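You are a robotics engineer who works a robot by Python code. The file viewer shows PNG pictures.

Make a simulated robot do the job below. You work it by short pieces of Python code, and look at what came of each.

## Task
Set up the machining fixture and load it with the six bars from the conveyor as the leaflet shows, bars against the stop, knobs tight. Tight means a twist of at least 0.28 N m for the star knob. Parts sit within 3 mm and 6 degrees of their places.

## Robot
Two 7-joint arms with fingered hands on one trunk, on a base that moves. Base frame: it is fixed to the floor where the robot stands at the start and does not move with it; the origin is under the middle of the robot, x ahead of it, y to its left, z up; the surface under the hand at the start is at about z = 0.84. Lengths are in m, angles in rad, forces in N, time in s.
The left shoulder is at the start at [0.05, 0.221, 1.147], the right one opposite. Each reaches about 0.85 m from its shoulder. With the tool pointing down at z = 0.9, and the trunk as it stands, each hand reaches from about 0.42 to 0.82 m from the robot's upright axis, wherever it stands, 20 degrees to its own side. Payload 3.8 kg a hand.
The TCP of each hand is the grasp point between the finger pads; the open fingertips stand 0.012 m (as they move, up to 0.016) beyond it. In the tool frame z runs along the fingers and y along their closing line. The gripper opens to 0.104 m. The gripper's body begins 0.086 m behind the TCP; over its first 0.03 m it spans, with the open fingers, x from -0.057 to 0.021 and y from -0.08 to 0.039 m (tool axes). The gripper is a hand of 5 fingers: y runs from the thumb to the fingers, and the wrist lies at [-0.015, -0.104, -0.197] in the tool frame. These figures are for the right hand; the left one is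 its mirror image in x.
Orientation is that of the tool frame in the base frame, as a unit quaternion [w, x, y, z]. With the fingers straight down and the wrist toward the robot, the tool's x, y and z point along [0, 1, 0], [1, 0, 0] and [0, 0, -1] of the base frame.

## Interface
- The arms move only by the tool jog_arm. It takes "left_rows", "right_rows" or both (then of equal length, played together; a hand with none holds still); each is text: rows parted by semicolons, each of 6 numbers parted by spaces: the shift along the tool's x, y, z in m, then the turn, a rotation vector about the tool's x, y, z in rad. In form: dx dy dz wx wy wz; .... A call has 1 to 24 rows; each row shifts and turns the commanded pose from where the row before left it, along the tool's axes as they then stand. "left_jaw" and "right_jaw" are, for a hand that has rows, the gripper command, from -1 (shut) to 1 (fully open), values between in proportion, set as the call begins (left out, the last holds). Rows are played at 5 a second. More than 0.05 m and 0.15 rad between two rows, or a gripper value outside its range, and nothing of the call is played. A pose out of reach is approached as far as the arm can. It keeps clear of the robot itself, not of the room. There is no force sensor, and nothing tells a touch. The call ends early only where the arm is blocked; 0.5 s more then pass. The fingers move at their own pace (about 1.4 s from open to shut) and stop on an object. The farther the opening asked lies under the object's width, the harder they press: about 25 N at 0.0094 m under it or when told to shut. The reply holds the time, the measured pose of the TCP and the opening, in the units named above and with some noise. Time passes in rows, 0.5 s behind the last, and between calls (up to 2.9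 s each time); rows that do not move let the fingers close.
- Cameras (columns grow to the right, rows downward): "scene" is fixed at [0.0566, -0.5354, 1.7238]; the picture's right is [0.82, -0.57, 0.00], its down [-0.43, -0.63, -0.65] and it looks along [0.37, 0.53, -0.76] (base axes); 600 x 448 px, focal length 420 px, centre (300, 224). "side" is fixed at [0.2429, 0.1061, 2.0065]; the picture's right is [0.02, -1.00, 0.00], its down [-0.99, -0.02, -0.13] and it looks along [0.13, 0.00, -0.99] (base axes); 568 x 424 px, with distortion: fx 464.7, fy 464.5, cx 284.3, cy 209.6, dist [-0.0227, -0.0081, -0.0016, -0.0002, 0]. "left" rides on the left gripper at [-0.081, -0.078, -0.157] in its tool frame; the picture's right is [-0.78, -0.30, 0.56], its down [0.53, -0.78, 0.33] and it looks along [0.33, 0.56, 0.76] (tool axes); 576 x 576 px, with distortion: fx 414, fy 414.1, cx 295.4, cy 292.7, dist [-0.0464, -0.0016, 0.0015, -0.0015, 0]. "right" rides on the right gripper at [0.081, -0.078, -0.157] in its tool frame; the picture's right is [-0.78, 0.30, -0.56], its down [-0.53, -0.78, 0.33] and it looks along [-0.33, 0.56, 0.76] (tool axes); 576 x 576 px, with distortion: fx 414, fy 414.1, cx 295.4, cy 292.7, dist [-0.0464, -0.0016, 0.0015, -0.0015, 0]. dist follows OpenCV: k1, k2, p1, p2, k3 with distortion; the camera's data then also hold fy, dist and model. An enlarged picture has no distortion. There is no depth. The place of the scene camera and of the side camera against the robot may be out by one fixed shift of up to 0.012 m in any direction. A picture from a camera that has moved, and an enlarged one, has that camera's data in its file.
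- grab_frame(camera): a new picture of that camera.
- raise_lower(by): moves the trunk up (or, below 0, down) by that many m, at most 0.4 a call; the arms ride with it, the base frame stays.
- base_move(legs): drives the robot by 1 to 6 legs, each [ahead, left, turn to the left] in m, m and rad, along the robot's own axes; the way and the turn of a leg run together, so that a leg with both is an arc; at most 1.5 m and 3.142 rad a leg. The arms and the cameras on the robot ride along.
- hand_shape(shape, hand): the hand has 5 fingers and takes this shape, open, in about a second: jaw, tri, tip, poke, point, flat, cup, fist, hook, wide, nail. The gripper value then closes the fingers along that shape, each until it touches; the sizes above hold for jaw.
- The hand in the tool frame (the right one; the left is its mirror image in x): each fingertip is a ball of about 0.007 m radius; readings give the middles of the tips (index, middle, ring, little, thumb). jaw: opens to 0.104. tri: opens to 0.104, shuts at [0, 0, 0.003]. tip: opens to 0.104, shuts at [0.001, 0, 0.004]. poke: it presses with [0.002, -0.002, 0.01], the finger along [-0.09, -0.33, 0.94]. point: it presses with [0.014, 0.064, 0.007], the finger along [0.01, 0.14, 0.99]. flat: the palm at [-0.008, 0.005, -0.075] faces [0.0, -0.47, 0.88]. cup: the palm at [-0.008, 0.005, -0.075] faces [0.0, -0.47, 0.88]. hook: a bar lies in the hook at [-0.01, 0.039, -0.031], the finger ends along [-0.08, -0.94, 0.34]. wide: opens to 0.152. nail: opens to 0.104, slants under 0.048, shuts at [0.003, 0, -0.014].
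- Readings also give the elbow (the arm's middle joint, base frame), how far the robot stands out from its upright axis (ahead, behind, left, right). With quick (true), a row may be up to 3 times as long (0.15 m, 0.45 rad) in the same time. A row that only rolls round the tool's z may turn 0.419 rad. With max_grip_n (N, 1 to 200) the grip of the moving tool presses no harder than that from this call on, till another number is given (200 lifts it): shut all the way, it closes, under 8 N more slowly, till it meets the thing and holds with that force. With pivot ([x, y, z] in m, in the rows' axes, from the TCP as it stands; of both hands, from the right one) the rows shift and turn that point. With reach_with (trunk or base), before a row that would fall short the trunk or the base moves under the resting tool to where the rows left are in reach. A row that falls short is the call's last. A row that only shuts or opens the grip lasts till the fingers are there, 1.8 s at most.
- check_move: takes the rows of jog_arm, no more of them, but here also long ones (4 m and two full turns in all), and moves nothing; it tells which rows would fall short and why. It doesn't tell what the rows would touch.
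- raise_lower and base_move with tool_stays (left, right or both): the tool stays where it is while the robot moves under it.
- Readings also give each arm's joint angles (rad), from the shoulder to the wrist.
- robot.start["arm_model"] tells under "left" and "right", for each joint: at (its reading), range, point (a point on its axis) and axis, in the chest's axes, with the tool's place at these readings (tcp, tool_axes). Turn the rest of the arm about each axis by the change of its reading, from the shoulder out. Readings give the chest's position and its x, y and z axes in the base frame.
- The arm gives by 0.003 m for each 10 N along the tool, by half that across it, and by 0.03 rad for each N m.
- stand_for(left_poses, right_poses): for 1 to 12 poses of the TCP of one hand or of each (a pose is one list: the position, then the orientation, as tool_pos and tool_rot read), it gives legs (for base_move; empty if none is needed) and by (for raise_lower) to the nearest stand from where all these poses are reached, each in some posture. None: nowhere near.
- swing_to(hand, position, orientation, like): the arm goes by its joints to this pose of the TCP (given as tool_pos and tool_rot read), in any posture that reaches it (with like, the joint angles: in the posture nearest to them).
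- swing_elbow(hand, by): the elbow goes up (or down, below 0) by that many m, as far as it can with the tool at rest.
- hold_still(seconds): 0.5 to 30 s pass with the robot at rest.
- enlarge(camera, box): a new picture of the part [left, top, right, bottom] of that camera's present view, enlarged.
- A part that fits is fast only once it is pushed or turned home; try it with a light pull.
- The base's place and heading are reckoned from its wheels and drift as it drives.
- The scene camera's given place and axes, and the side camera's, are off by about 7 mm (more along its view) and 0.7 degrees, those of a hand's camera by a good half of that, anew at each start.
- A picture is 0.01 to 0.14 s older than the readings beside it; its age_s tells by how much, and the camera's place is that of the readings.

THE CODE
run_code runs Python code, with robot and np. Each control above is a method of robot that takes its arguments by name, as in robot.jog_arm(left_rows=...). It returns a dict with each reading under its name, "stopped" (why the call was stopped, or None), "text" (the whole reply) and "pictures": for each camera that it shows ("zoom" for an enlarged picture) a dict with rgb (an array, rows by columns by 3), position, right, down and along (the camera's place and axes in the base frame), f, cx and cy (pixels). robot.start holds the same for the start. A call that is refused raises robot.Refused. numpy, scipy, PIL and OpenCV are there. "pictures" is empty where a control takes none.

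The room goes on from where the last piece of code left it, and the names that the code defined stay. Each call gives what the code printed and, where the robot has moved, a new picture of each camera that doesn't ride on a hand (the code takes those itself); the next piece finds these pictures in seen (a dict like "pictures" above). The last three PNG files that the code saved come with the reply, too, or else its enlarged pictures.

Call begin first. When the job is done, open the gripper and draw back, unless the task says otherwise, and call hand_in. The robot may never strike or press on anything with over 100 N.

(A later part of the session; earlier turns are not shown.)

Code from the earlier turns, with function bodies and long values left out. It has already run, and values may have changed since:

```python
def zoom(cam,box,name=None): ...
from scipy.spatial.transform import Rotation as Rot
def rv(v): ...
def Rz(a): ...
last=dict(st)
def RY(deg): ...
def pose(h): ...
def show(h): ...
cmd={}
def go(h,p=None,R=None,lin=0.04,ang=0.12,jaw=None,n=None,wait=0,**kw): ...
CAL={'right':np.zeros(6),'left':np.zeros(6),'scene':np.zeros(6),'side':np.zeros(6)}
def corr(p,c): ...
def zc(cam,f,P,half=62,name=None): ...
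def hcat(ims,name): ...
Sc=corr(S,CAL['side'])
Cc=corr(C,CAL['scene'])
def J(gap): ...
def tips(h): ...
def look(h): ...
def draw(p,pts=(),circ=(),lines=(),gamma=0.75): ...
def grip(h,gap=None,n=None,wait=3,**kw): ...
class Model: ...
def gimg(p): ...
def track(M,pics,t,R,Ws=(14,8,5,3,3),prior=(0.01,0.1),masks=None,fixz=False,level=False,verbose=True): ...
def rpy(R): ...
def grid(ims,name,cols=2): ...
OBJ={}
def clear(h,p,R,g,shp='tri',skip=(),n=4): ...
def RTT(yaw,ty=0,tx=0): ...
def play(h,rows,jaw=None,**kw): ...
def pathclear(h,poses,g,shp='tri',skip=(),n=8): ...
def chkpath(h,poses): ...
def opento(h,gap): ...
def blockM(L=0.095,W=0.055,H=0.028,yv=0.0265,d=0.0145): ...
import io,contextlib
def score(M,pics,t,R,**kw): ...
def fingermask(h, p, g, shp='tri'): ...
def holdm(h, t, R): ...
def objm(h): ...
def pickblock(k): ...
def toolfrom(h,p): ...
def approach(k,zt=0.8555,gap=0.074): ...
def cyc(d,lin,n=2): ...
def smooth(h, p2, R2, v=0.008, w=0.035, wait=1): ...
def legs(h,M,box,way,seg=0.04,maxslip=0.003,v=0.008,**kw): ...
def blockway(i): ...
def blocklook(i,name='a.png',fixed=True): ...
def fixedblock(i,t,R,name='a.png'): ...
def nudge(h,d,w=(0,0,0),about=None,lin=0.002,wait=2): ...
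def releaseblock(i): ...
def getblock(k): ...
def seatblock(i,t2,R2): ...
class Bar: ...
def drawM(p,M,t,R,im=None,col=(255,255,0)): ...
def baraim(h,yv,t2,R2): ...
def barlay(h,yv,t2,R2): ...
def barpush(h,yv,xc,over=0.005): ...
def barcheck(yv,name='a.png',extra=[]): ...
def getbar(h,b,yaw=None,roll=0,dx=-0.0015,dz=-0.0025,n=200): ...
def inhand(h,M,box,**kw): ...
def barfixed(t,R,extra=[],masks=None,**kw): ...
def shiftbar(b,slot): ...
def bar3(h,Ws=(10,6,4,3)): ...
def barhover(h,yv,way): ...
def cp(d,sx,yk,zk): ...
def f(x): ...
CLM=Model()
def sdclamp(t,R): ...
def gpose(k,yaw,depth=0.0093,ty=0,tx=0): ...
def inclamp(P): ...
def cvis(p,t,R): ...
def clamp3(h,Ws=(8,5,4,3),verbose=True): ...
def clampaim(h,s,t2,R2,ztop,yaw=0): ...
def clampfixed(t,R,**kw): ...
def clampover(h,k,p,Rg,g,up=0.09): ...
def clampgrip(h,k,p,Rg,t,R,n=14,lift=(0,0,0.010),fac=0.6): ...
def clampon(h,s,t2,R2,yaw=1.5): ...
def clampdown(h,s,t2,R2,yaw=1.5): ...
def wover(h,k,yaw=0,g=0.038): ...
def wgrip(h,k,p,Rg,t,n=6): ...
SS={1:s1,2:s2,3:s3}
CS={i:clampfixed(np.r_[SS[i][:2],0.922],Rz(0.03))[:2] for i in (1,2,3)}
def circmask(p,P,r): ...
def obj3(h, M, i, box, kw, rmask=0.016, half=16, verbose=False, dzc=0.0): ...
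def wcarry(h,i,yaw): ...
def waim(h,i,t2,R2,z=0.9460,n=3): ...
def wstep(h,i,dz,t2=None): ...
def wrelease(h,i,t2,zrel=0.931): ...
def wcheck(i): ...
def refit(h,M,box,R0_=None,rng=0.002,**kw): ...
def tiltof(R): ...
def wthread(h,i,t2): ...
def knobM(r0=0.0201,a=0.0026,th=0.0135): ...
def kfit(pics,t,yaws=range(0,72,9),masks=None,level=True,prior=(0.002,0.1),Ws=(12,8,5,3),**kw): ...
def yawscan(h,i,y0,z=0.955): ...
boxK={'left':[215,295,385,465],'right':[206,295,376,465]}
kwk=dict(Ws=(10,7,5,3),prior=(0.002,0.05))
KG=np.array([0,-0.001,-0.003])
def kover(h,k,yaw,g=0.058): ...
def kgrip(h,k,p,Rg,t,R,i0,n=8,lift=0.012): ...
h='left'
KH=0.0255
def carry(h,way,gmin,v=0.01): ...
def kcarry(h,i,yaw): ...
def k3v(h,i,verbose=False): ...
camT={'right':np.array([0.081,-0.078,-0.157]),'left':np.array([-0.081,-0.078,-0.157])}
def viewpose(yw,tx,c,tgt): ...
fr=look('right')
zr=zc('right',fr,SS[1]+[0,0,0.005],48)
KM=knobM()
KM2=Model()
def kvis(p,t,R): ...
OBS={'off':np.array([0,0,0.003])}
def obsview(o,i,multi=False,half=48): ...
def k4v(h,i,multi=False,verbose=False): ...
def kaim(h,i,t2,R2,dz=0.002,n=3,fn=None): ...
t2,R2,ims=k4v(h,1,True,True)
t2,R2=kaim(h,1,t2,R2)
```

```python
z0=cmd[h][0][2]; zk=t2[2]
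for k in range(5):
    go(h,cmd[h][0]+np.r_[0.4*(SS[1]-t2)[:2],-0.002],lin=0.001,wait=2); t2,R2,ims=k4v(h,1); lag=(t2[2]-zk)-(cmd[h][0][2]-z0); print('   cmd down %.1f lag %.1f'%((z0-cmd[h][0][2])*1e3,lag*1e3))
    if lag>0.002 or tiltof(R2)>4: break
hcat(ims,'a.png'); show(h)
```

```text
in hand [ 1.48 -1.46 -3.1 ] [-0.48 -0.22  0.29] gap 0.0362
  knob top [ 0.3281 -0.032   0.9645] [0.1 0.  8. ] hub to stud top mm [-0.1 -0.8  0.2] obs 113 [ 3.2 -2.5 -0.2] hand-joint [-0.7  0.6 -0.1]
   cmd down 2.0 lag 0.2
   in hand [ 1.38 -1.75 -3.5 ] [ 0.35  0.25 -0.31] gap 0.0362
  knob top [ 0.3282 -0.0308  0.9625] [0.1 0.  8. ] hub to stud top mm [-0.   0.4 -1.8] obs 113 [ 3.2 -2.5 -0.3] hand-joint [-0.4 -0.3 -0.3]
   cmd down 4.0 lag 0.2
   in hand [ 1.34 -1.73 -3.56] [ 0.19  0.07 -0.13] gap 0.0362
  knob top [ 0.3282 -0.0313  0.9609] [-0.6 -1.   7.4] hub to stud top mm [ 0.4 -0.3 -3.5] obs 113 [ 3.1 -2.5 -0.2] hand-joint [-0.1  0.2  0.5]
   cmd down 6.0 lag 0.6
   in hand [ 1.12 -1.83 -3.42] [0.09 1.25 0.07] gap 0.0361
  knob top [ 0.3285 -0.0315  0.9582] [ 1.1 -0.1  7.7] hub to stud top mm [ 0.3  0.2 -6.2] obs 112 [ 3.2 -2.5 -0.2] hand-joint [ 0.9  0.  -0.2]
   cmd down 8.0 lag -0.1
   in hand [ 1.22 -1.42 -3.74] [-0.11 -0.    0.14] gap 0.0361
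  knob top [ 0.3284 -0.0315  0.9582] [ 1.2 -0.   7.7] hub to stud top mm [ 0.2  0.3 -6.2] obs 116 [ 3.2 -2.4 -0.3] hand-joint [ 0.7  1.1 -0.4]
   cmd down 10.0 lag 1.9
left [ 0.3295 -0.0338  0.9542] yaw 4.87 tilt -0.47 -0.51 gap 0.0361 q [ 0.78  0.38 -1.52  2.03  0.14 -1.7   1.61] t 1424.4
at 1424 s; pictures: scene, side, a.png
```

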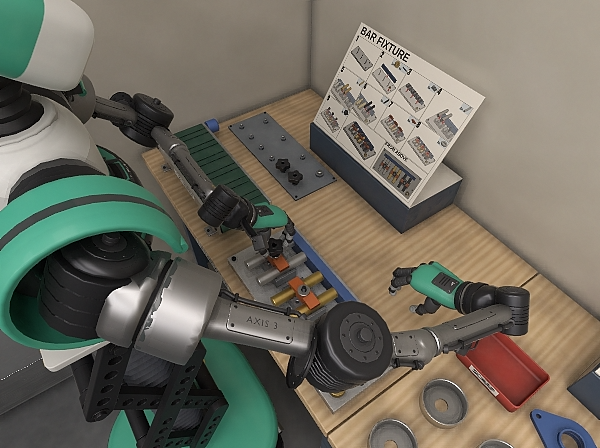

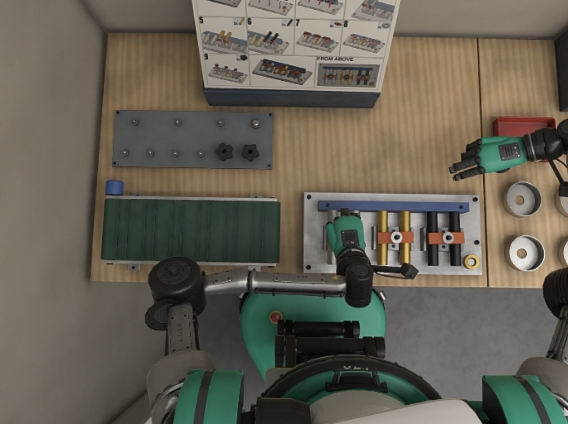

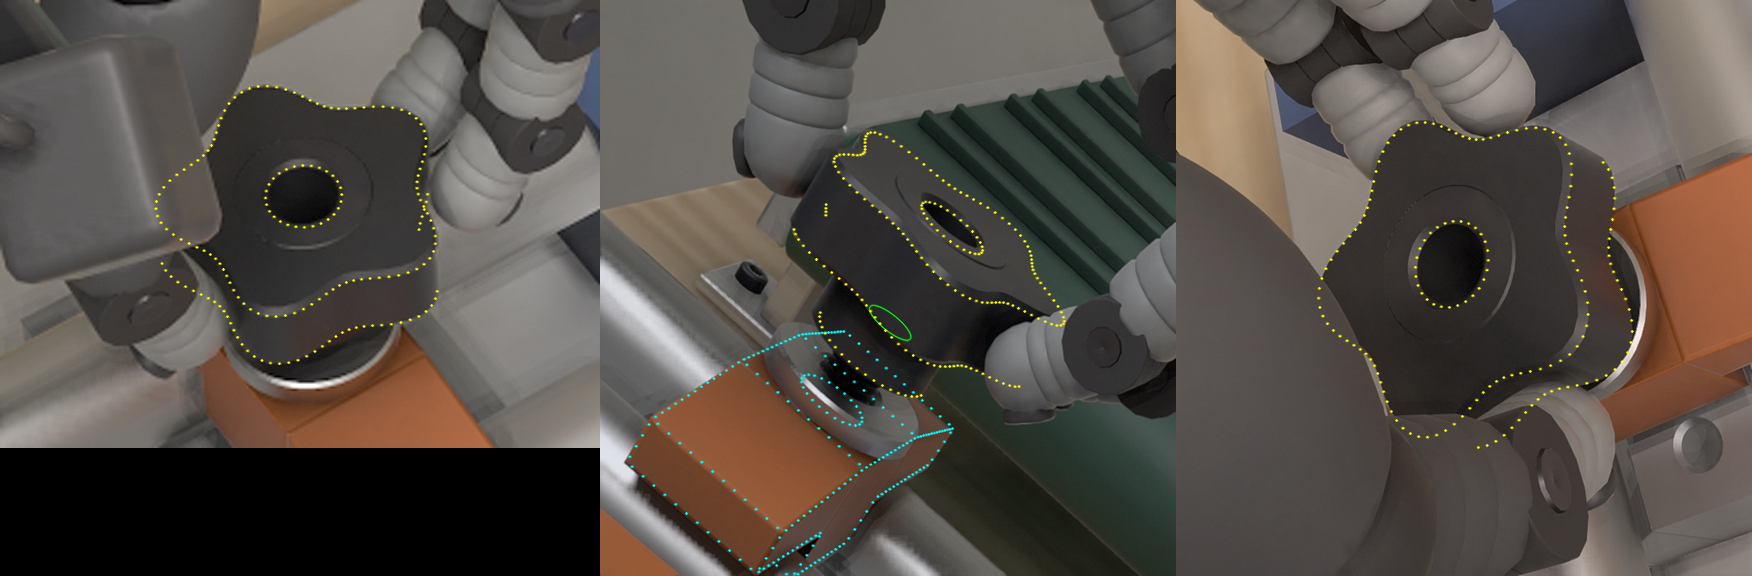

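```python
def turn(h,deg,dz=0,step=6,a=None,wait=2,jaw=None,**kw):
    # turn about the upright line through the point a (tool frame); deg<0 is clockwise from above
    p,R=cmd[h]; a=OBJ[h][0] if a is None else a; c=p+R@a; n=int(np.ceil(abs(deg)/step))+1; k=np.ones(n); k[0]=k[-1]=0.5; s=np.cumsum(k)/k.sum(); rows=[]; pp,Rp=p,R
    for s_ in s:
        W=Rz(np.radians(deg*s_)); pn=c+W@(p-c)+[0,0,dz*s_]; Rn=W@R; rows.append(np.r_[Rp.T@(pn-pp),Rot.from_matrix(Rp.T@Rn).as_rotvec()]); pp,Rp=pn,Rn
    return play(h,rows+[np.zeros(6)]*wait,jaw,**kw)
I=[]
for k in range(2):
    turn(h,-72,dz=-0.0003); show(h); t2,R2,ims=k4v(h,1); I+=ims[1:]; tips(h)
grid(I,'a.png')
```

```text
left [ 0.3272 -0.0348  0.9542] yaw -66.93 tilt -0.63 0.22 gap 0.0361 q [ 1.16  0.67 -1.76  2.02  0.83 -0.71  0.41] t 1427.5
   in hand [ 1.36 -1.54 -3.07] [-0.03  0.   -2.87] gap 0.0361
  knob top [ 0.3284 -0.0313  0.9577] [  0.9  -0.6 -61.4] hub to stud top mm [ 0.4  0.3 -6.6] obs 117 [ 3.1 -2.4 -0.3] hand-joint [-0.7  0.9  0.2]
left tri gap 0.0361 [[-0.008, 0.0229, 0.0039], [0.0096, 0.0238, 0.003], [0.0249, -0.0041, -0.0662], [0.0369, -0.0068, -0.0702], [-0.0011, -0.0277, 0.0029]]
left [ 0.3275 -0.0305  0.9537] yaw -138.77 tilt 0.25 0.27 gap 0.0336 q [ 1.25  0.4  -1.73  1.53  1.95 -1.14 -1.47] t 1430.6
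   in hand [ 1.06 -1.91 -3.36] [ 0.15 -0.1   0.7 ] gap 0.0336
  knob top [ 0.3279 -0.0307  0.9581] [  -0.5    0.4 -133.6] hub to stud top mm [-0.5  0.2 -6.2] obs 122 [ 2.4 -1.8  0.6] hand-joint [-0.8  1.3  0.3]
left tri gap 0.0336 [[-0.0088, 0.023, 0.0056], [0.0088, 0.024, 0.0038], [0.0249, -0.0041, -0.0662], [0.0369, -0.0068, -0.0702], [-0.0012, -0.0273, 0.0024]]
at 1431 s; pictures: scene, side, a.png
```

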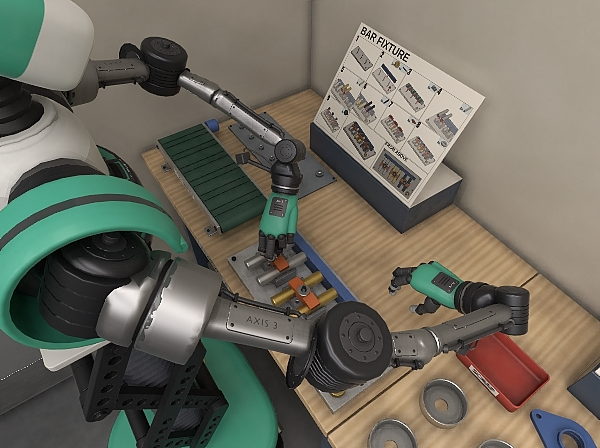

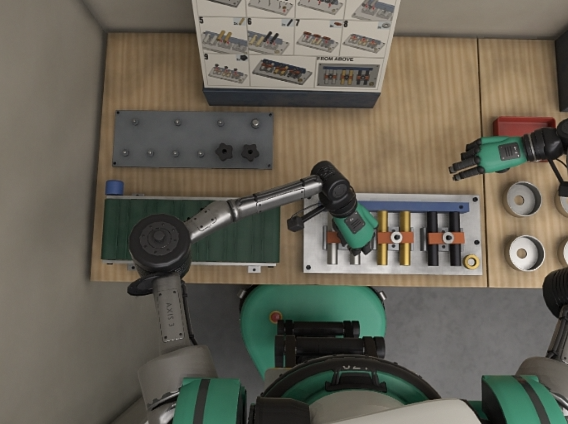

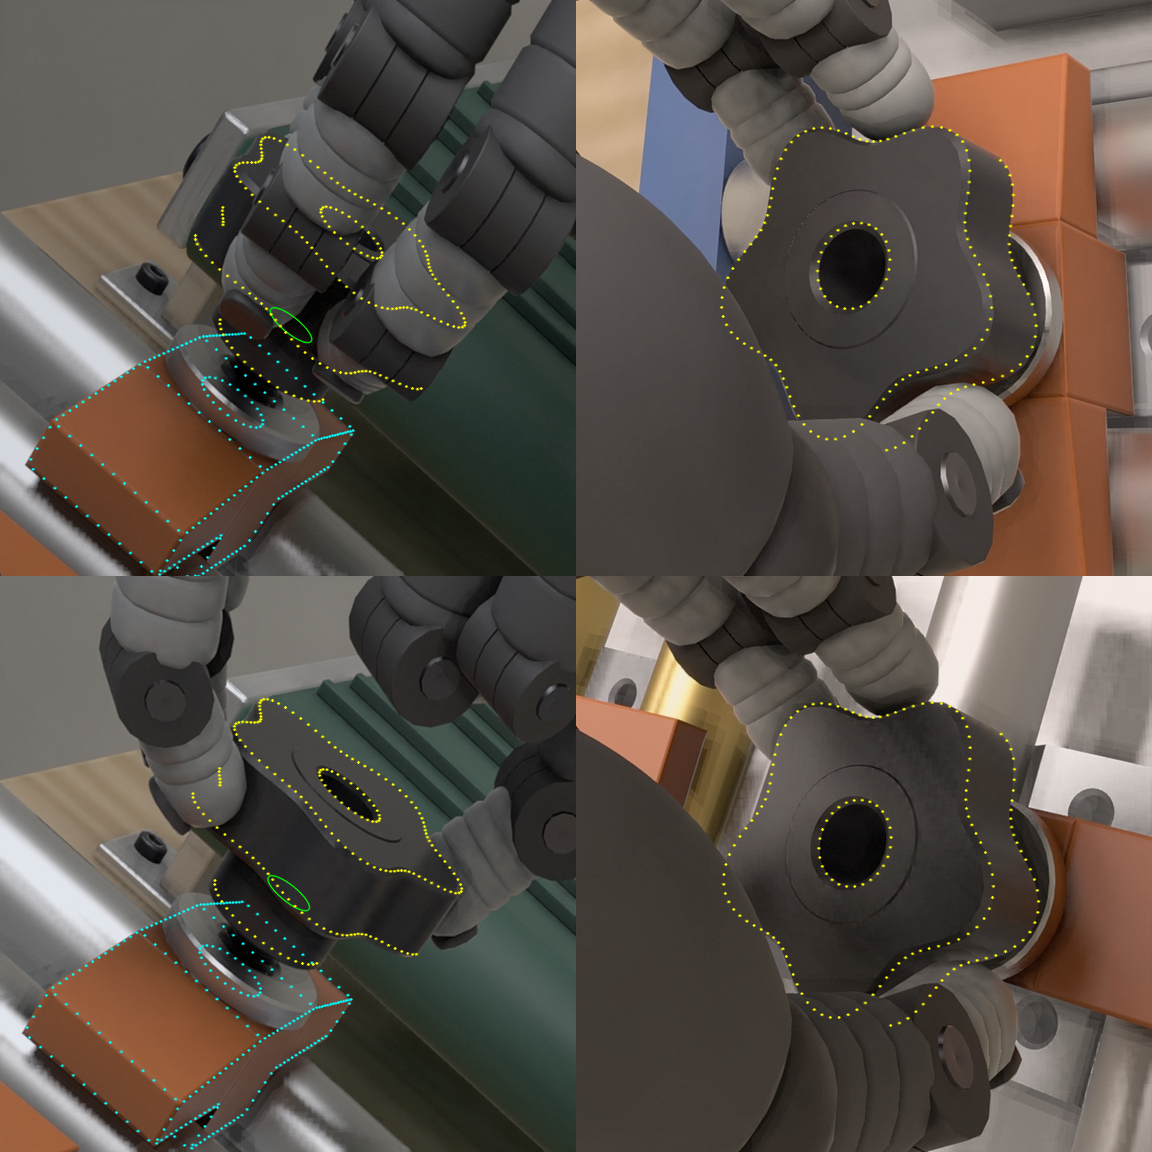

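```python
turn(h,-72,dz=-0.0003); show(h); t,R,z=inhand(h,KM,boxK[h],**kwk); ky=rpy(R)[2]
go(h,cmd[h][0]+[0,0,0.001],wait=0)
play(h,[np.zeros(6)]*3,J(0.046),max_grip_n=6); opento(h,0.062)
turn(h,216,step=10,a=KG); show(h)
def kfree(h,i,ky,zk,multi=False):
    # knob on its stud, hand open
    o='right' if h=='left' else 'left'; g=last[h+'_finger_gap']; t=np.r_[SS[i][:2],zk]; R=Rz(np.radians(ky))
    zo,n=obsview(o,i,multi); pics=[zc('scene',Cc,t-[0,0,0.008],20),zo,zc('side',Sc,t,18)]; ms=[fingermask(h,q,g) for q in pics]
    res=[score(KM2,pics,t,Rz(np.radians(ky+d)),Ws=(10,6,4,3),prior=(0.001,0.05),masks=ms) for d in (-6,0,6)]; n2,t1,R1=max(res,key=lambda r:r[0])
    print('  free knob',t1,np.round(rpy(R1),1),'hub over washer mm %.1f'%((t1[2]-KH-0.9268)*1e3),'inl',n2,'obs',n)
    return t1,R1,[drawM(pics[0],KM2,t1,R1),drawM(zo,KM2,t1,R1)]
t2,R2,ims=kfree(h,1,ky,0.9575); hcat(ims+[draw(zoom(h,boxK[h]))],'a.png')
```

```text
left [ 0.33   -0.0279  0.9536] yaw 149.23 tilt 0.57 -0.07 gap 0.0333 q [ 1.32 -0.01 -1.85  1.19  1.84 -1.73 -2.44] t 1433.7
track [ 0.329  -0.0302  0.9563] rot deg [ -0.36   1.   154.9 ]  inl ['58/103']
   in hand [ 1.02 -2.03 -3.97] [-0.19  0.16 -1.06] gap 0.0333
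left tri gap 0.0617 [[-0.0086, 0.036, 0.0051], [0.0077, 0.0384, 0.004], [0.0249, -0.007, -0.0555], [0.0357, -0.0082, -0.0624], [0.0001, -0.0385, 0.0026]]
left [ 0.3297 -0.0287  0.9549] yaw 5.19 tilt -0.39 -0.42 gap 0.0619 q [ 0.83  0.4  -1.57  2.04  0.17 -1.69  1.66] t 1442.3
  free knob [ 0.3283 -0.0314  0.9572] [  1.2  -0.3 154.7] hub over washer mm 4.9 inl 191 obs 123
at 1442 s; pictures: scene, side, a.png
```

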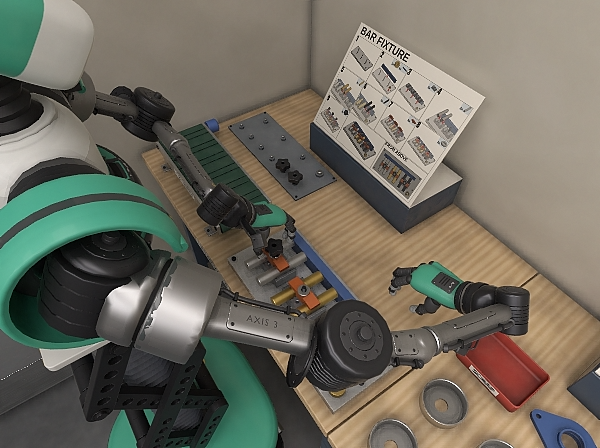

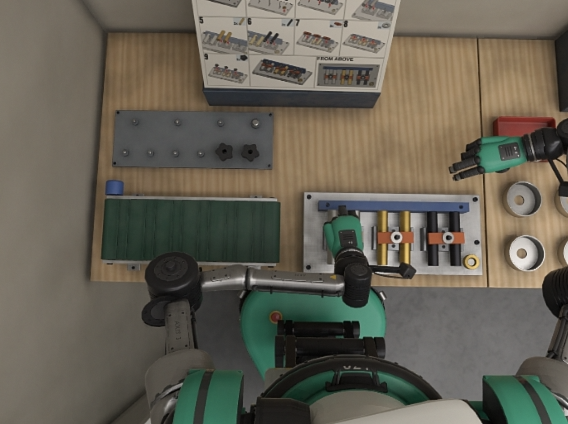

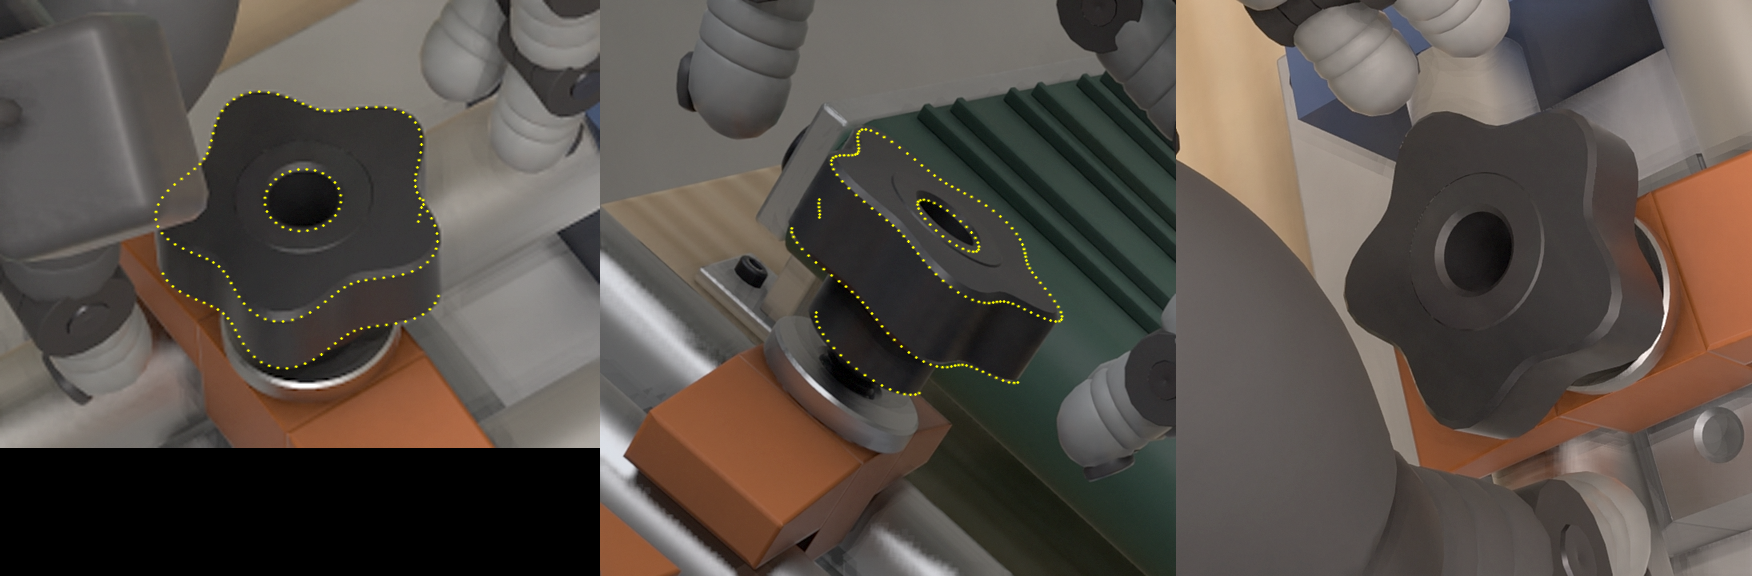

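```python
PITCH=0.0015
KG2={'left':np.array([0.0008,-0.0017,-0.0032]),'right':np.array([-0.0008,-0.0017,-0.0032])}
def yawof(R): return np.degrees(np.arctan2(R[1,1],R[0,1]))
def wrap(a,m=360): return (a+m/2)%m-m/2
HY={'left':5.0}   # unwrapped hand yaw
def hturn(h,deg,**kw): turn(h,deg,**kw); HY[h]+=deg
def kseen(h,i,ky,zk,multi=(-8,0,8)):
    g=last[h+'_finger_gap']; z=corr(zoom(h,boxK[h]),CAL[h]); ms=[fingermask(h,z,g)]
    res=[score(KM,[z],np.r_[SS[i][:2],zk],Rz(np.radians(ky+d)),Ws=(14,8,5,3),prior=(0.002,0.08),level=True,masks=ms) for d in multi]
    n,t,R=max(res,key=lambda r:r[0]); return t,R,z,n
def kreach(h,i,ky,zk,y0,bias=0):
    yl=ky+72*np.round((y0-ky)/72)+bias; hturn(h,yl-HY[h],step=10,a=KG2[h],wait=2)
    HY[h]+=wrap(yawof(pose(h)[1])-HY[h])
    for k in range(2):
        t,R,z,n=kseen(h,i,ky,zk); p,Rh=toolfrom(h,z); t[2]=0.5*(t[2]+zk); Rt=RY(yl+wrap(rpy(R)[2]-ky,72)); e=t-Rt@KG2[h]-p; w=Rot.from_matrix(Rt@Rh.T).as_rotvec()
        if np.linalg.norm(e)<0.0009 and np.linalg.norm(w)<0.02: break
        assert np.linalg.norm(e)<0.007 and n>30,(e,n)
        go(h,cmd[h][0]+0.9*e,rv(w)@cmd[h][1],lin=0.003,ang=0.05,wait=2)
    HY[h]+=wrap(yawof(pose(h)[1])-HY[h]); t,R,z,n=kseen(h,i,ky,zk); holdm(h,t,R); return t,R
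def relyaw(h):
    B=OBJ[h][1]; return wrap(rpy(RY(0)@B)[2],72)
def kopen(h):
    play(h,[np.zeros(6)]*3,J(0.046),max_grip_n=6); opento(h,0.062)
def kstroke(h,i,ky,zk,y0,total=216,chunk=54,n=8,stop=9):
    t,R=kreach(h,i,ky,zk,y0); grip(h,n=n,wait=3); t,R,z=inhand(h,KM,boxK[h],verbose=False,**kwk); r0=relyaw(h); done=0; k0=rpy(R)[2]; tight=False; kyy=k0
    while done<total-1e-6:
        d=min(chunk,total-done); hturn(h,-d,dz=-PITCH*d/360); done+=d
        b=io.StringIO()
        with contextlib.redirect_stdout(b): t,R,z=refit(h,KM,boxK[h],rng=0.001)
        sl=wrap(relyaw(h)-r0,72); print('   turned %d lag %.1f in hand'%(done,sl),np.round(OBJ[h][0]*1e3,1),'gap',last[h+'_finger_gap'],'fit',b.getvalue()[:38])
        if abs(sl)>stop: tight=True; break
    im=drawM(z,KM,t,R); ky=rpy(R)[2]; zk=zk-PITCH*(done-sl)/360
    return ky,zk,tight,im
ky,zk=154.7,0.9572; I=[]
for s_ in range(2):
    ky,zk,tight,im=kstroke(h,1,ky,zk,8); kopen(h); hturn(h,8-HY[h],step=10,a=KG2[h])
    t2,R2,ims=kfree(h,1,ky,zk); ky,zk=rpy(R2)[2],t2[2]; I+=[im,ims[1]]
    if tight: break
grid(I,'a.png')
```

```text
left tri gap 0.036 [[-0.0091, 0.0233, 0.004], [0.0088, 0.025, 0.0038], [0.0245, -0.005, -0.0649], [0.0369, -0.0056, -0.0697], [0.0002, -0.0269, 0.0032]]
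   in hand [ 1.06 -1.18 -4.58] [ 1.76 -2.99 -0.15] gap 0.036
   turned 54 lag 2.0 in hand [ 0.3 -3.6 -6.5] gap 0.0347 fit [50, 57, 53, 57, 57, 57, 60, 60, 37] [
   turned 108 lag 5.5 in hand [ 0.  -5.3 -7.4] gap 0.0363 fit [54, 51, 55, 57, 55, 46, 57, 57, 25] [
   turned 162 lag 6.6 in hand [ 1.5 -4.3 -3.6] gap 0.0346 fit [40, 42, 41, 53, 40, 35, 42, 40, 42] [
   turned 216 lag 5.4 in hand [ 0.6 -4.8 -4.5] gap 0.0352 fit [62, 63, 56, 66, 58, 61, 60, 59, 59] [
left tri gap 0.0628 [[-0.0089, 0.0376, 0.0033], [0.0081, 0.0381, 0.0036], [0.0254, -0.007, -0.0562], [0.0367, -0.0074, -0.0621], [0.0003, -0.0396, 0.0037]]
  free knob [ 0.3283 -0.0315  0.9564] [  1.2  -0.2 -54.8] hub over washer mm 4.1 inl 176 obs 121
left tri gap 0.0344 [[-0.009, 0.0226, 0.0036], [0.0092, 0.0254, 0.004], [0.0256, -0.0046, -0.0658], [0.0374, -0.006, -0.0712], [-0.0002, -0.0271, 0.0032]]
   in hand [ 0.96 -2.86 -4.99] [-0.93 -4.44  0.6 ] gap 0.0344
   turned 54 lag 3.0 in hand [ 2.3 -2.2 -1.9] gap 0.0332 fit [61, 56, 36, 65, 56, 55, 61, 55, 50] [
   turned 108 lag 4.6 in hand [ 2.  -2.5 -1.3] gap 0.0339 fit [62, 62, 61, 61, 63, 61, 55, 55, 44] [
   turned 162 lag 6.0 in hand [ 1.9 -3.4 -2.8] gap 0.0346 fit [45, 46, 47, 53, 55, 55, 40, 60, 46] [
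   turned 216 lag 7.0 in hand [ 1.6 -3.2 -3. ] gap 0.0346 fit [38, 72, 63, 72, 74, 64, 59, 63, 64] [
left tri gap 0.0607 [[-0.009, 0.0364, 0.0046], [0.009, 0.0377, 0.004], [0.0252, -0.0063, -0.0559], [0.0373, -0.0087, -0.0612], [0.0001, -0.0394, 0.0027]]
  free knob [ 0.3283 -0.0315  0.9556] [ 1.2 -0.2 94.7] hub over washer mm 3.3 inl 178 obs 123
at 1488 s; pictures: scene, side, a.png
```

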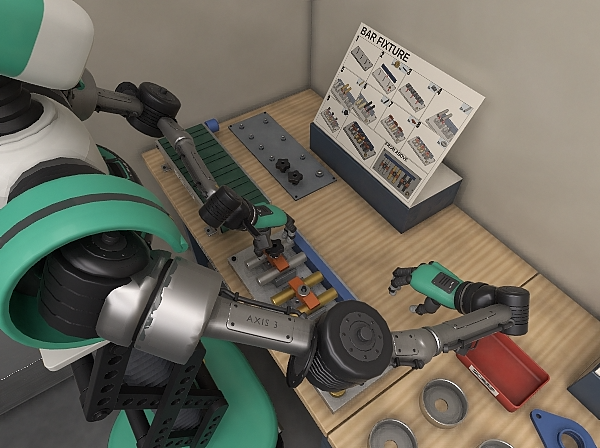

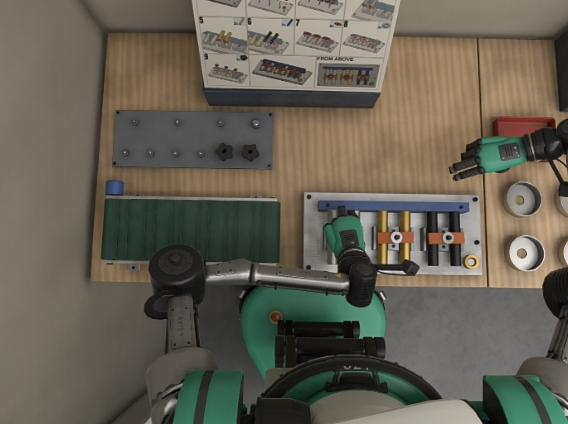

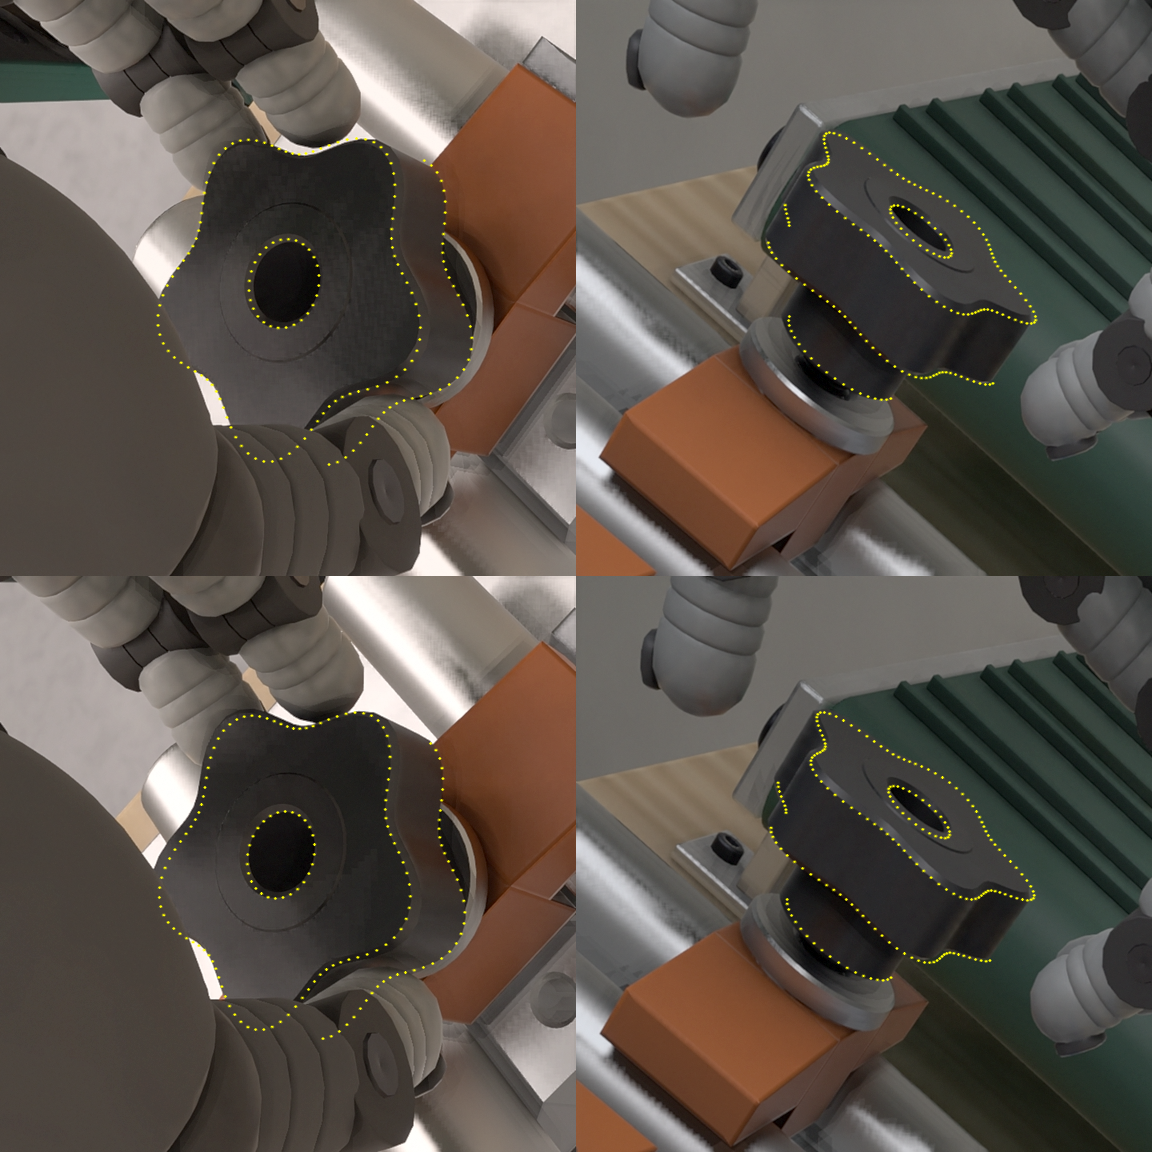

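```python
def kin(h,i,ky,zk,spread=(-4,0,4,10,18)):
    g=last[h+'_finger_gap']; z=corr(zoom(h,boxK[h]),CAL[h]); p,Rh=toolfrom(h,z); ms=[fingermask(h,z,g)]; t0=p+Rh@OBJ[h][0]; t0[2]=0.5*(t0[2]+zk)
    res=[score(KM,[z],tt,Rz(np.radians(ky+d)),Ws=(12,8,5,3),prior=(0.0015,0.08),level=True,masks=ms) for d in spread for tt in (t0,np.r_[SS[i][:2],zk])]
    n,t,R=max(res,key=lambda r:r[0]); OBJ[h]=(Rh.T@(t-p),Rh.T@R); return t,R,z,n,wrap(rpy(R)[2]-yawof(Rh),72)
def kstroke(h,i,ky,zk,y0,total=216,chunk=54,n=8,stop=13,bias=0):
    t,R=kreach(h,i,ky,zk,y0,bias); ky=rpy(R)[2]; grip(h,n=n,wait=3); t,R,z,nn,r0=kin(h,i,ky,zk,(-4,0,4)); done=0; ky=rpy(R)[2]; tight=False; sl=0
    while done<total-1e-6:
        d=min(chunk,total-done); a=0.5*(OBJ[h][0]+KG2[h]); hturn(h,-d,dz=-PITCH*d/360,a=a); done+=d
        t,R,z,nn,r=kin(h,i,ky-d,zk-PITCH*done/360,(-4,0,4,10,18,28,38)); ky=rpy(R)[2]
        sl=wrap(r-r0-20,72)+20; print('   turned %d lag %.1f in hand'%(done,sl),np.round(OBJ[h][0]*1e3,1),'gap',last[h+'_finger_gap'],'fit',nn)
        if abs(sl)>stop: tight=True; break
    im=drawM(z,KM,t,R); zk=zk-PITCH*(done-sl)/360
    return ky,zk,tight,im
I=[]
for s_ in range(3):
    ky,zk,tight,im=kstroke(h,1,ky,zk,8,chunk=54 if s_<2 else 27); kopen(h); hturn(h,8-HY[h],step=10,a=KG2[h])
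    t2,R2,ims=kfree(h,1,ky,zk); ky,zk=rpy(R2)[2],t2[2]; I+=[im,ims[1]]
    if tight: break
grid(I[-4:],'a.png')
```

```text
left tri gap 0.0356 [[-0.0085, 0.0229, 0.0039], [0.0085, 0.0252, 0.0046], [0.0252, -0.0042, -0.0651], [0.0369, -0.0048, -0.0712], [-0.0007, -0.0268, 0.0039]]
   turned 54 lag 1.2 in hand [ 1.9 -1.9 -2.5] gap 0.0358 fit 62
   turned 108 lag 3.1 in hand [ 1.8 -3.  -3. ] gap 0.0364 fit 64
   turned 162 lag 3.8 in hand [ 0.6 -3.4 -2.1] gap 0.0343 fit 52
   turned 216 lag 4.1 in hand [ 0.4 -2.9 -2.3] gap 0.0331 fit 55
left tri gap 0.0616 [[-0.0092, 0.0378, 0.0044], [0.0085, 0.0386, 0.0033], [0.025, -0.0071, -0.0545], [0.0365, -0.0081, -0.0619], [0.0006, -0.0386, 0.0027]]
  free knob [ 0.3284 -0.0315  0.9547] [   1.1   -0.4 -117. ] hub over washer mm 2.4 inl 187 obs 113
left tri gap 0.036 [[-0.0084, 0.0235, 0.0041], [0.0082, 0.0246, 0.0034], [0.0247, -0.0059, -0.0637], [0.0356, -0.0063, -0.0698], [-0.0004, -0.0273, 0.0031]]
   turned 54 lag 2.0 in hand [ 1.5 -2.7 -3.3] gap 0.0356 fit 58
   turned 108 lag 3.7 in hand [ 0.4 -3.9 -3.9] gap 0.0355 fit 58
   turned 162 lag 2.7 in hand [ 0.3 -3.  -3. ] gap 0.0345 fit 55
   turned 216 lag 4.2 in hand [ 0.2 -2.6 -3.2] gap 0.0343 fit 56
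left tri gap 0.0608 [[-0.0091, 0.0379, 0.004], [0.0087, 0.0382, 0.0041], [0.0251, -0.007, -0.0561], [0.036, -0.0095, -0.061], [-0.0002, -0.0388, 0.0033]]
  free knob [ 0.3284 -0.0315  0.9538] [ 1.2 -0.3 31.3] hub over washer mm 1.5 inl 191 obs 111
left tri gap 0.037 [[-0.0091, 0.0233, 0.0047], [0.0091, 0.0256, 0.0037], [0.0255, -0.0045, -0.0662], [0.0367, -0.0067, -0.0707], [-0.0001, -0.0259, 0.0035]]
   turned 27 lag 2.1 in hand [ 0.8 -1.5 -4.2] gap 0.0371 fit 61
   turned 54 lag 2.8 in hand [ 1.4 -1.9 -3.6] gap 0.0368 fit 59
   turned 81 lag 3.8 in hand [ 1.2 -2.8 -3.5] gap 0.0367 fit 61
   turned 108 lag 3.9 in hand [ 1.4 -2.7 -2.7] gap 0.0362 fit 56
   turned 135 lag 5.3 in hand [ 1.1 -3.1 -3.2] gap 0.0357 fit 61
   turned 162 lag 5.7 in hand [ 0.5 -3.4 -3.3] gap 0.0355 fit 55
   turned 189 lag 5.6 in hand [ 0.2 -3.3 -3.3] gap 0.0359 fit 65
   turned 216 lag 5.7 in hand [ 0.1 -2.5 -2.9] gap 0.0359 fit 53
left tri gap 0.0635 [[-0.0086, 0.0376, 0.0043], [0.008, 0.0386, 0.0039], [0.0256, -0.0072, -0.0551], [0.0359, -0.0071, -0.062], [0.0002, -0.0386, 0.0027]]
  free knob [ 0.3284 -0.0315  0.9529] [   1.2   -0.3 -179.2] hub over washer mm 0.6 inl 174 obs 118
at 1561 s; pictures: scene, side, a.png
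```

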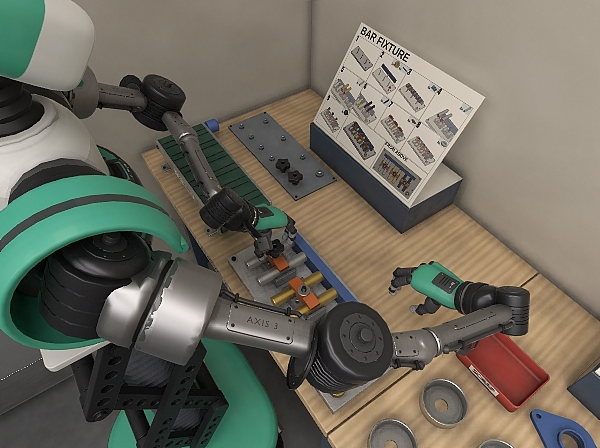

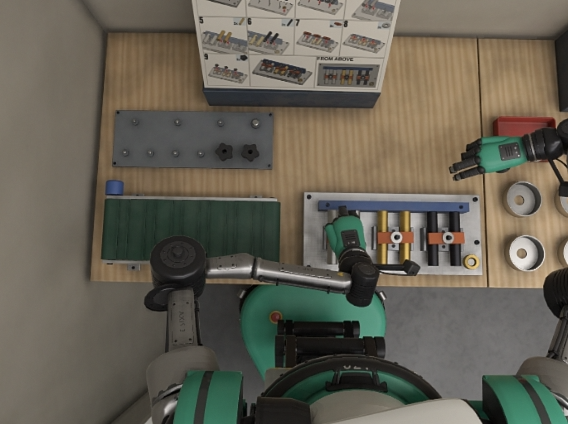

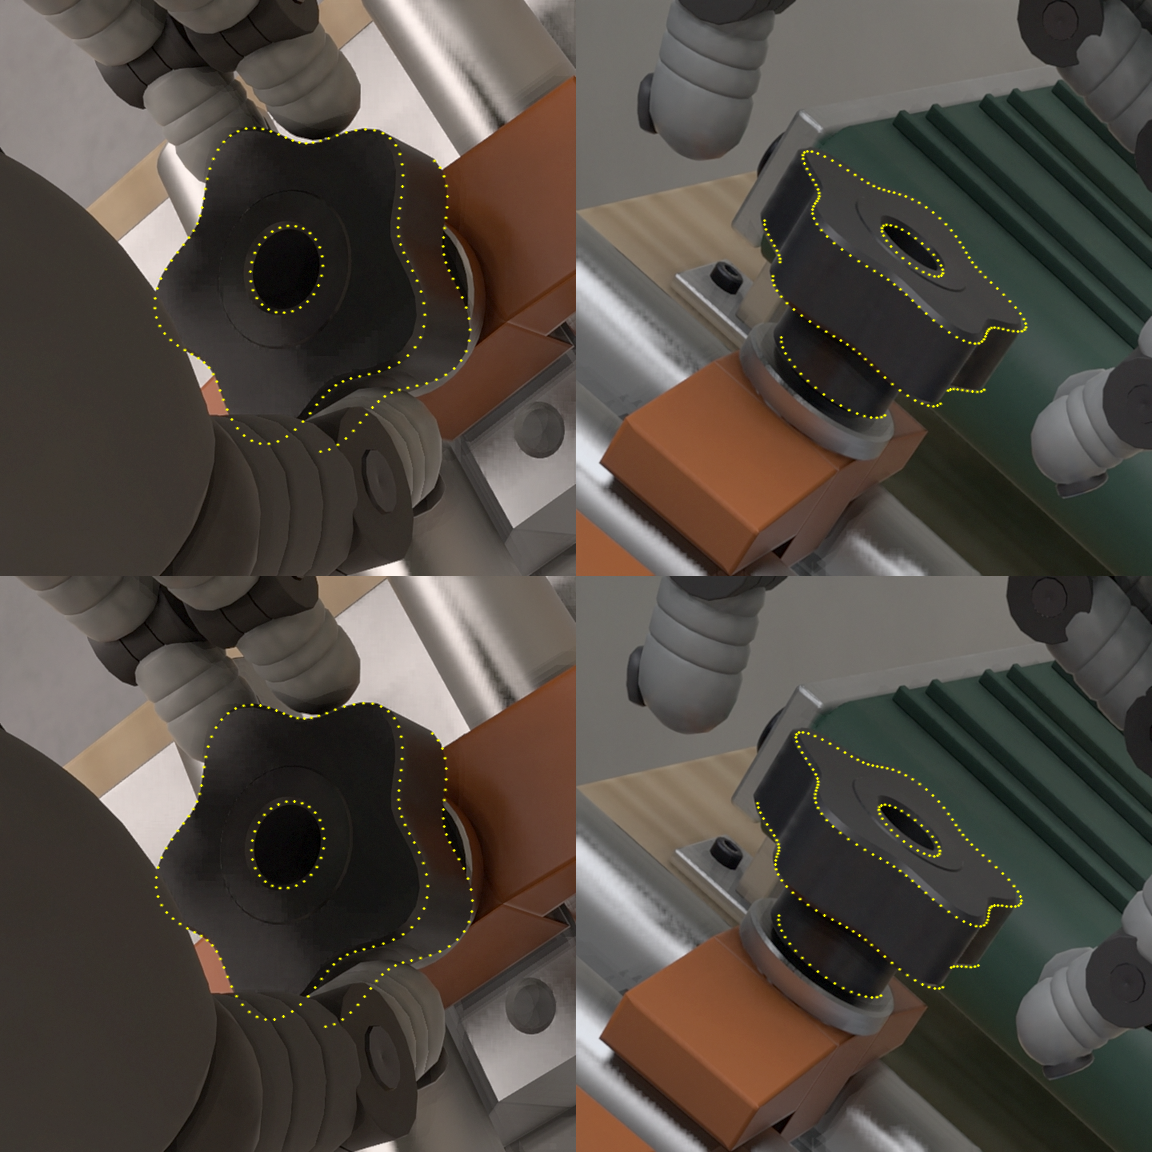

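```python
show(h)
ky,zk,tight,im=kstroke(h,1,ky,zk,8,chunk=18); print(tight,ky,HY); show(h)
zo,n=obsview('right',1); hcat([im,draw(zo)],'a.png')
```

```text
left [ 0.3284 -0.032   0.9506] yaw 7.87 tilt -0.02 0.32 gap 0.0632 q [ 0.98  0.35 -1.69  2.01  0.3  -1.7   1.82] t 1561.0
left tri gap 0.0356 [[-0.0088, 0.0224, 0.0038], [0.0093, 0.0261, 0.0046], [0.0247, -0.0051, -0.0649], [0.0364, -0.0054, -0.0702], [0.0, -0.0269, 0.003]]
   turned 18 lag 2.9 in hand [ 0.7 -2.4 -4.1] gap 0.0352 fit 49
   turned 36 lag 1.9 in hand [ 0.5 -3.4 -4.5] gap 0.036 fit 49
   turned 54 lag 1.9 in hand [ 1.1 -3.4 -3.8] gap 0.0363 fit 50
   turned 72 lag 2.6 in hand [ 0.8 -3.3 -3.7] gap 0.0356 fit 58
   turned 90 lag 3.2 in hand [ 0.7 -3.3 -3.6] gap 0.0352 fit 50
   turned 108 lag 4.3 in hand [ 0.5 -3.5 -3.3] gap 0.0351 fit 53
   turned 126 lag 6.0 in hand [-0.1 -3.9 -4.4] gap 0.0366 fit 67
   turned 144 lag 5.2 in hand [ 0.4 -3.9 -3.9] gap 0.0357 fit 61
   turned 162 lag 6.0 in hand [ 0.  -3.6 -3.9] gap 0.0357 fit 57
   turned 180 lag 4.6 in hand [-0.3 -2.8 -3.4] gap 0.0353 fit 54
   turned 198 lag 7.2 in hand [-0.5 -2.8 -3.8] gap 0.0353 fit 60
   turned 216 lag 9.6 in hand [-0.6 -2.6 -3.7] gap 0.0356 fit 61
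False -25.241940716477885 {'left': np.float64(-179.079151667654)}
left [ 0.3275 -0.0293  0.9505] yaw -178.70 tilt 0.09 -0.40 gap 0.0356 q [ 1.35  0.13 -1.87  1.28  2.04 -1.46 -2.06] t 1583.1
at 1583 s; pictures: scene, side, a.png
```

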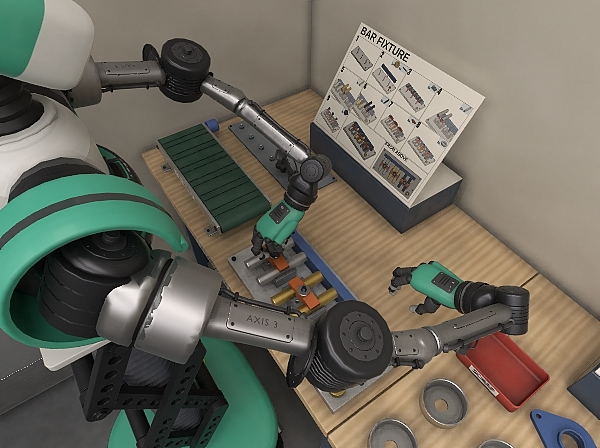

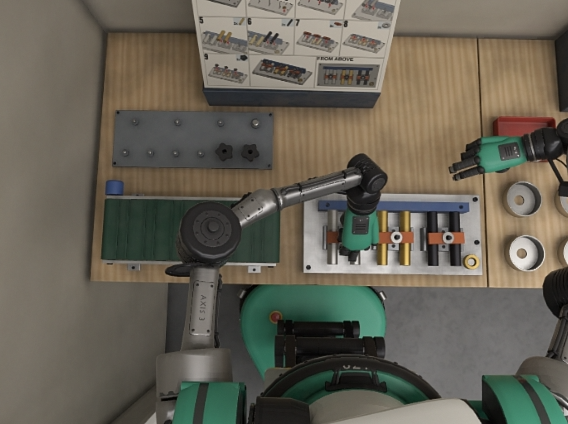

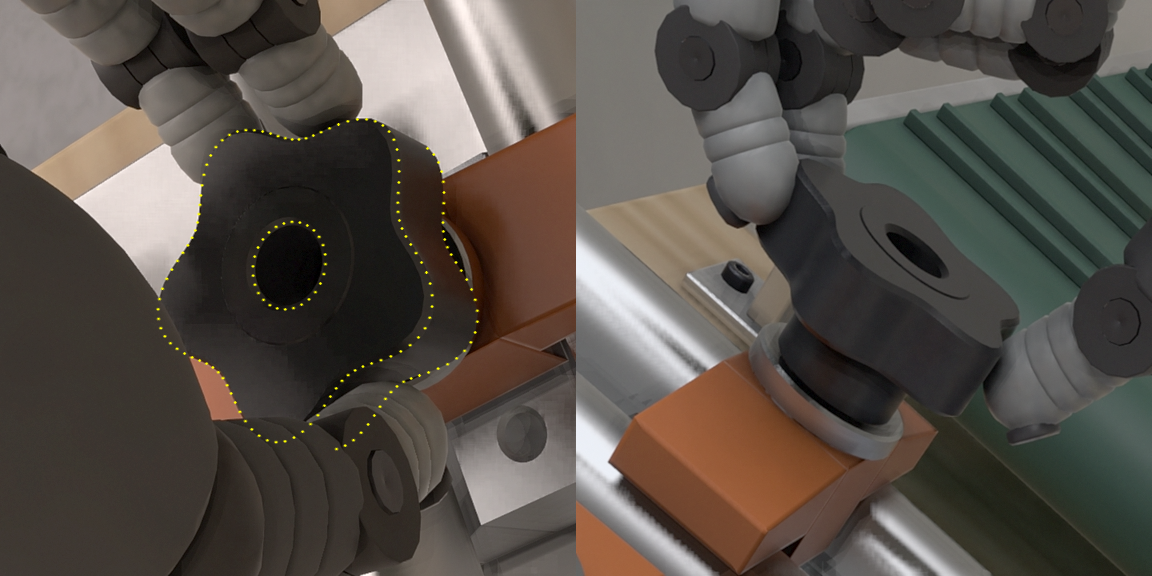

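```python
kopen(h); hturn(h,8-HY[h],step=10,a=KG2[h]); t2,R2,ims=kfree(h,1,ky,zk); ky,zk=rpy(R2)[2],t2[2]
def ktight(h,i,ky,zk,y0,total=180,chunk=10,n=200,stop=16,bias=0):
    t,R=kreach(h,i,ky,zk,y0,bias); ky=rpy(R)[2]; k00=ky; grip(h,n=n,wait=4); t,R,z,nn,r0=kin(h,i,ky,zk,(-4,0,4)); ky=rpy(R)[2]; tot=wrap(ky-k00,72); done=0; I=[drawM(z,KM,t,R)]; log=[]
    print('   gripped: knob moved %.1f rel %.1f'%(tot,r0))
    while done<total-1e-6:
        a=0.5*(OBJ[h][0]+KG2[h]); hturn(h,-chunk,dz=-PITCH*chunk/360*0.7,a=a,step=3.4,wait=3); done+=chunk
        t,R,z,nn,r=kin(h,i,ky-chunk,zk,(-3,0,4,8,12)); dk=wrap(rpy(R)[2]-ky,72); ky=rpy(R)[2]; tot+=dk
        sl=wrap(r-r0-20,72)+20; log.append((done,tot,sl)); print('   hand %d knob %.1f (step %.1f) lag %.1f yaw err %.2f'%(done,-tot,-dk,sl,wrap(yawof(pose(h)[1])-yawof(cmd[h][1]))),'in hand',np.round(OBJ[h][0]*1e3,1),'gap',last[h+'_finger_gap'],'fit',nn,np.round(np.array(last[h+'_fingertips'])[[0,1,4],:2].ravel()*1e3,1))
        if abs(sl)>stop: break
    I.append(drawM(z,KM,t,R)); return ky,I,log
ky,I,log=ktight(h,1,ky,zk,0); zo,n=obsview('right',1); hcat(I+[draw(zo)],'a.png')
```

```text
left tri gap 0.0624 [[-0.0094, 0.037, 0.0045], [0.0086, 0.0376, 0.0043], [0.0252, -0.0074, -0.056], [0.0361, -0.0075, -0.0613], [0.0002, -0.0391, 0.0033]]
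  free knob [ 0.3284 -0.0315  0.9521] [  1.   -0.4 -24.7] hub over washer mm -0.2 inl 180 obs 119
left tri gap 0.0313 [[-0.0092, 0.0205, 0.0036], [0.0104, 0.0247, 0.0042], [0.0246, -0.0059, -0.0648], [0.0358, -0.0055, -0.0696], [-0.0003, -0.0263, 0.0026]]
   gripped: knob moved -0.0 rel -0.3
   hand 10 knob 3.6 (step 3.6) lag 6.1 yaw err 0.16 in hand [ 0.7 -1.5 -3.1] gap 0.0312 fit 50 [ -7.9  21.7   9.2  24.   -3.1 -25.3]
   hand 20 knob 15.3 (step 11.7) lag 4.4 yaw err 0.01 in hand [ 1.4 -1.4 -2.8] gap 0.0302 fit 50 [ -7.9  21.7   9.2  24.   -0.6 -26.4]
   hand 30 knob 24.9 (step 9.5) lag 4.7 yaw err 0.22 in hand [ 2.1 -1.2 -2.2] gap 0.0303 fit 51 [ -7.6  20.9   9.2  24.   -0.6 -26.4]
   hand 40 knob 35.9 (step 11.0) lag 3.6 yaw err 0.37 in hand [ 2.4 -1.1 -2.1] gap 0.0295 fit 49 [ -9.8  19.8   9.2  24.   -0.5 -25.2]
   hand 50 knob 43.3 (step 7.4) lag 6.2 yaw err 0.34 in hand [ 1.9 -1.4 -2.2] gap 0.0296 fit 48 [ -9.8  19.8   8.9  22.4  -1.2 -26.9]
   hand 60 knob 50.5 (step 7.2) lag 8.9 yaw err 0.43 in hand [ 1.4 -1.6 -2.2] gap 0.0294 fit 49 [ -9.1  20.2   8.9  22.4  -1.9 -26. ]
   hand 70 knob 61.2 (step 10.7) lag 8.0 yaw err 0.69 in hand [ 1.  -2.2 -2.7] gap 0.0289 fit 48 [-10.2  20.1   7.7  23.1  -1.9 -26.1]
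   hand 80 knob 69.3 (step 8.1) lag 9.6 yaw err 0.92 in hand [ 1.2 -1.8 -2.5] gap 0.0289 fit 46 [-10.2  20.1   7.7  23.1  -1.9 -26.1]
   hand 90 knob 79.2 (step 9.9) lag 9.8 yaw err 0.93 in hand [ 1.5 -1.6 -2.2] gap 0.0289 fit 49 [ -8.6  20.9   7.7  23.1  -2.2 -26.1]
   hand 100 knob 87.1 (step 7.9) lag 11.7 yaw err 1.12 in hand [ 0.9 -2.8 -3.7] gap 0.0289 fit 52 [ -8.6  20.9   7.7  23.1  -2.3 -27.2]
   hand 110 knob 95.7 (step 8.7) lag 12.9 yaw err 1.40 in hand [ 0.6 -2.9 -3.7] gap 0.0289 fit 49 [ -8.6  20.9   7.7  23.1  -3.  -27.5]
   hand 120 knob 103.3 (step 7.6) lag 15.3 yaw err 1.24 in hand [ 0.8 -2.9 -3.2] gap 0.0289 fit 47 [ -8.6  20.9   7.7  23.1  -3.  -27.5]
   hand 130 knob 108.4 (step 5.1) lag 20.1 yaw err 1.38 in hand [ 1.  -2.2 -2.4] gap 0.0288 fit 50 [ -8.4  21.2   8.8  22.8  -5.  -26.2]
at 1616 s; pictures: scene, side, a.png
```

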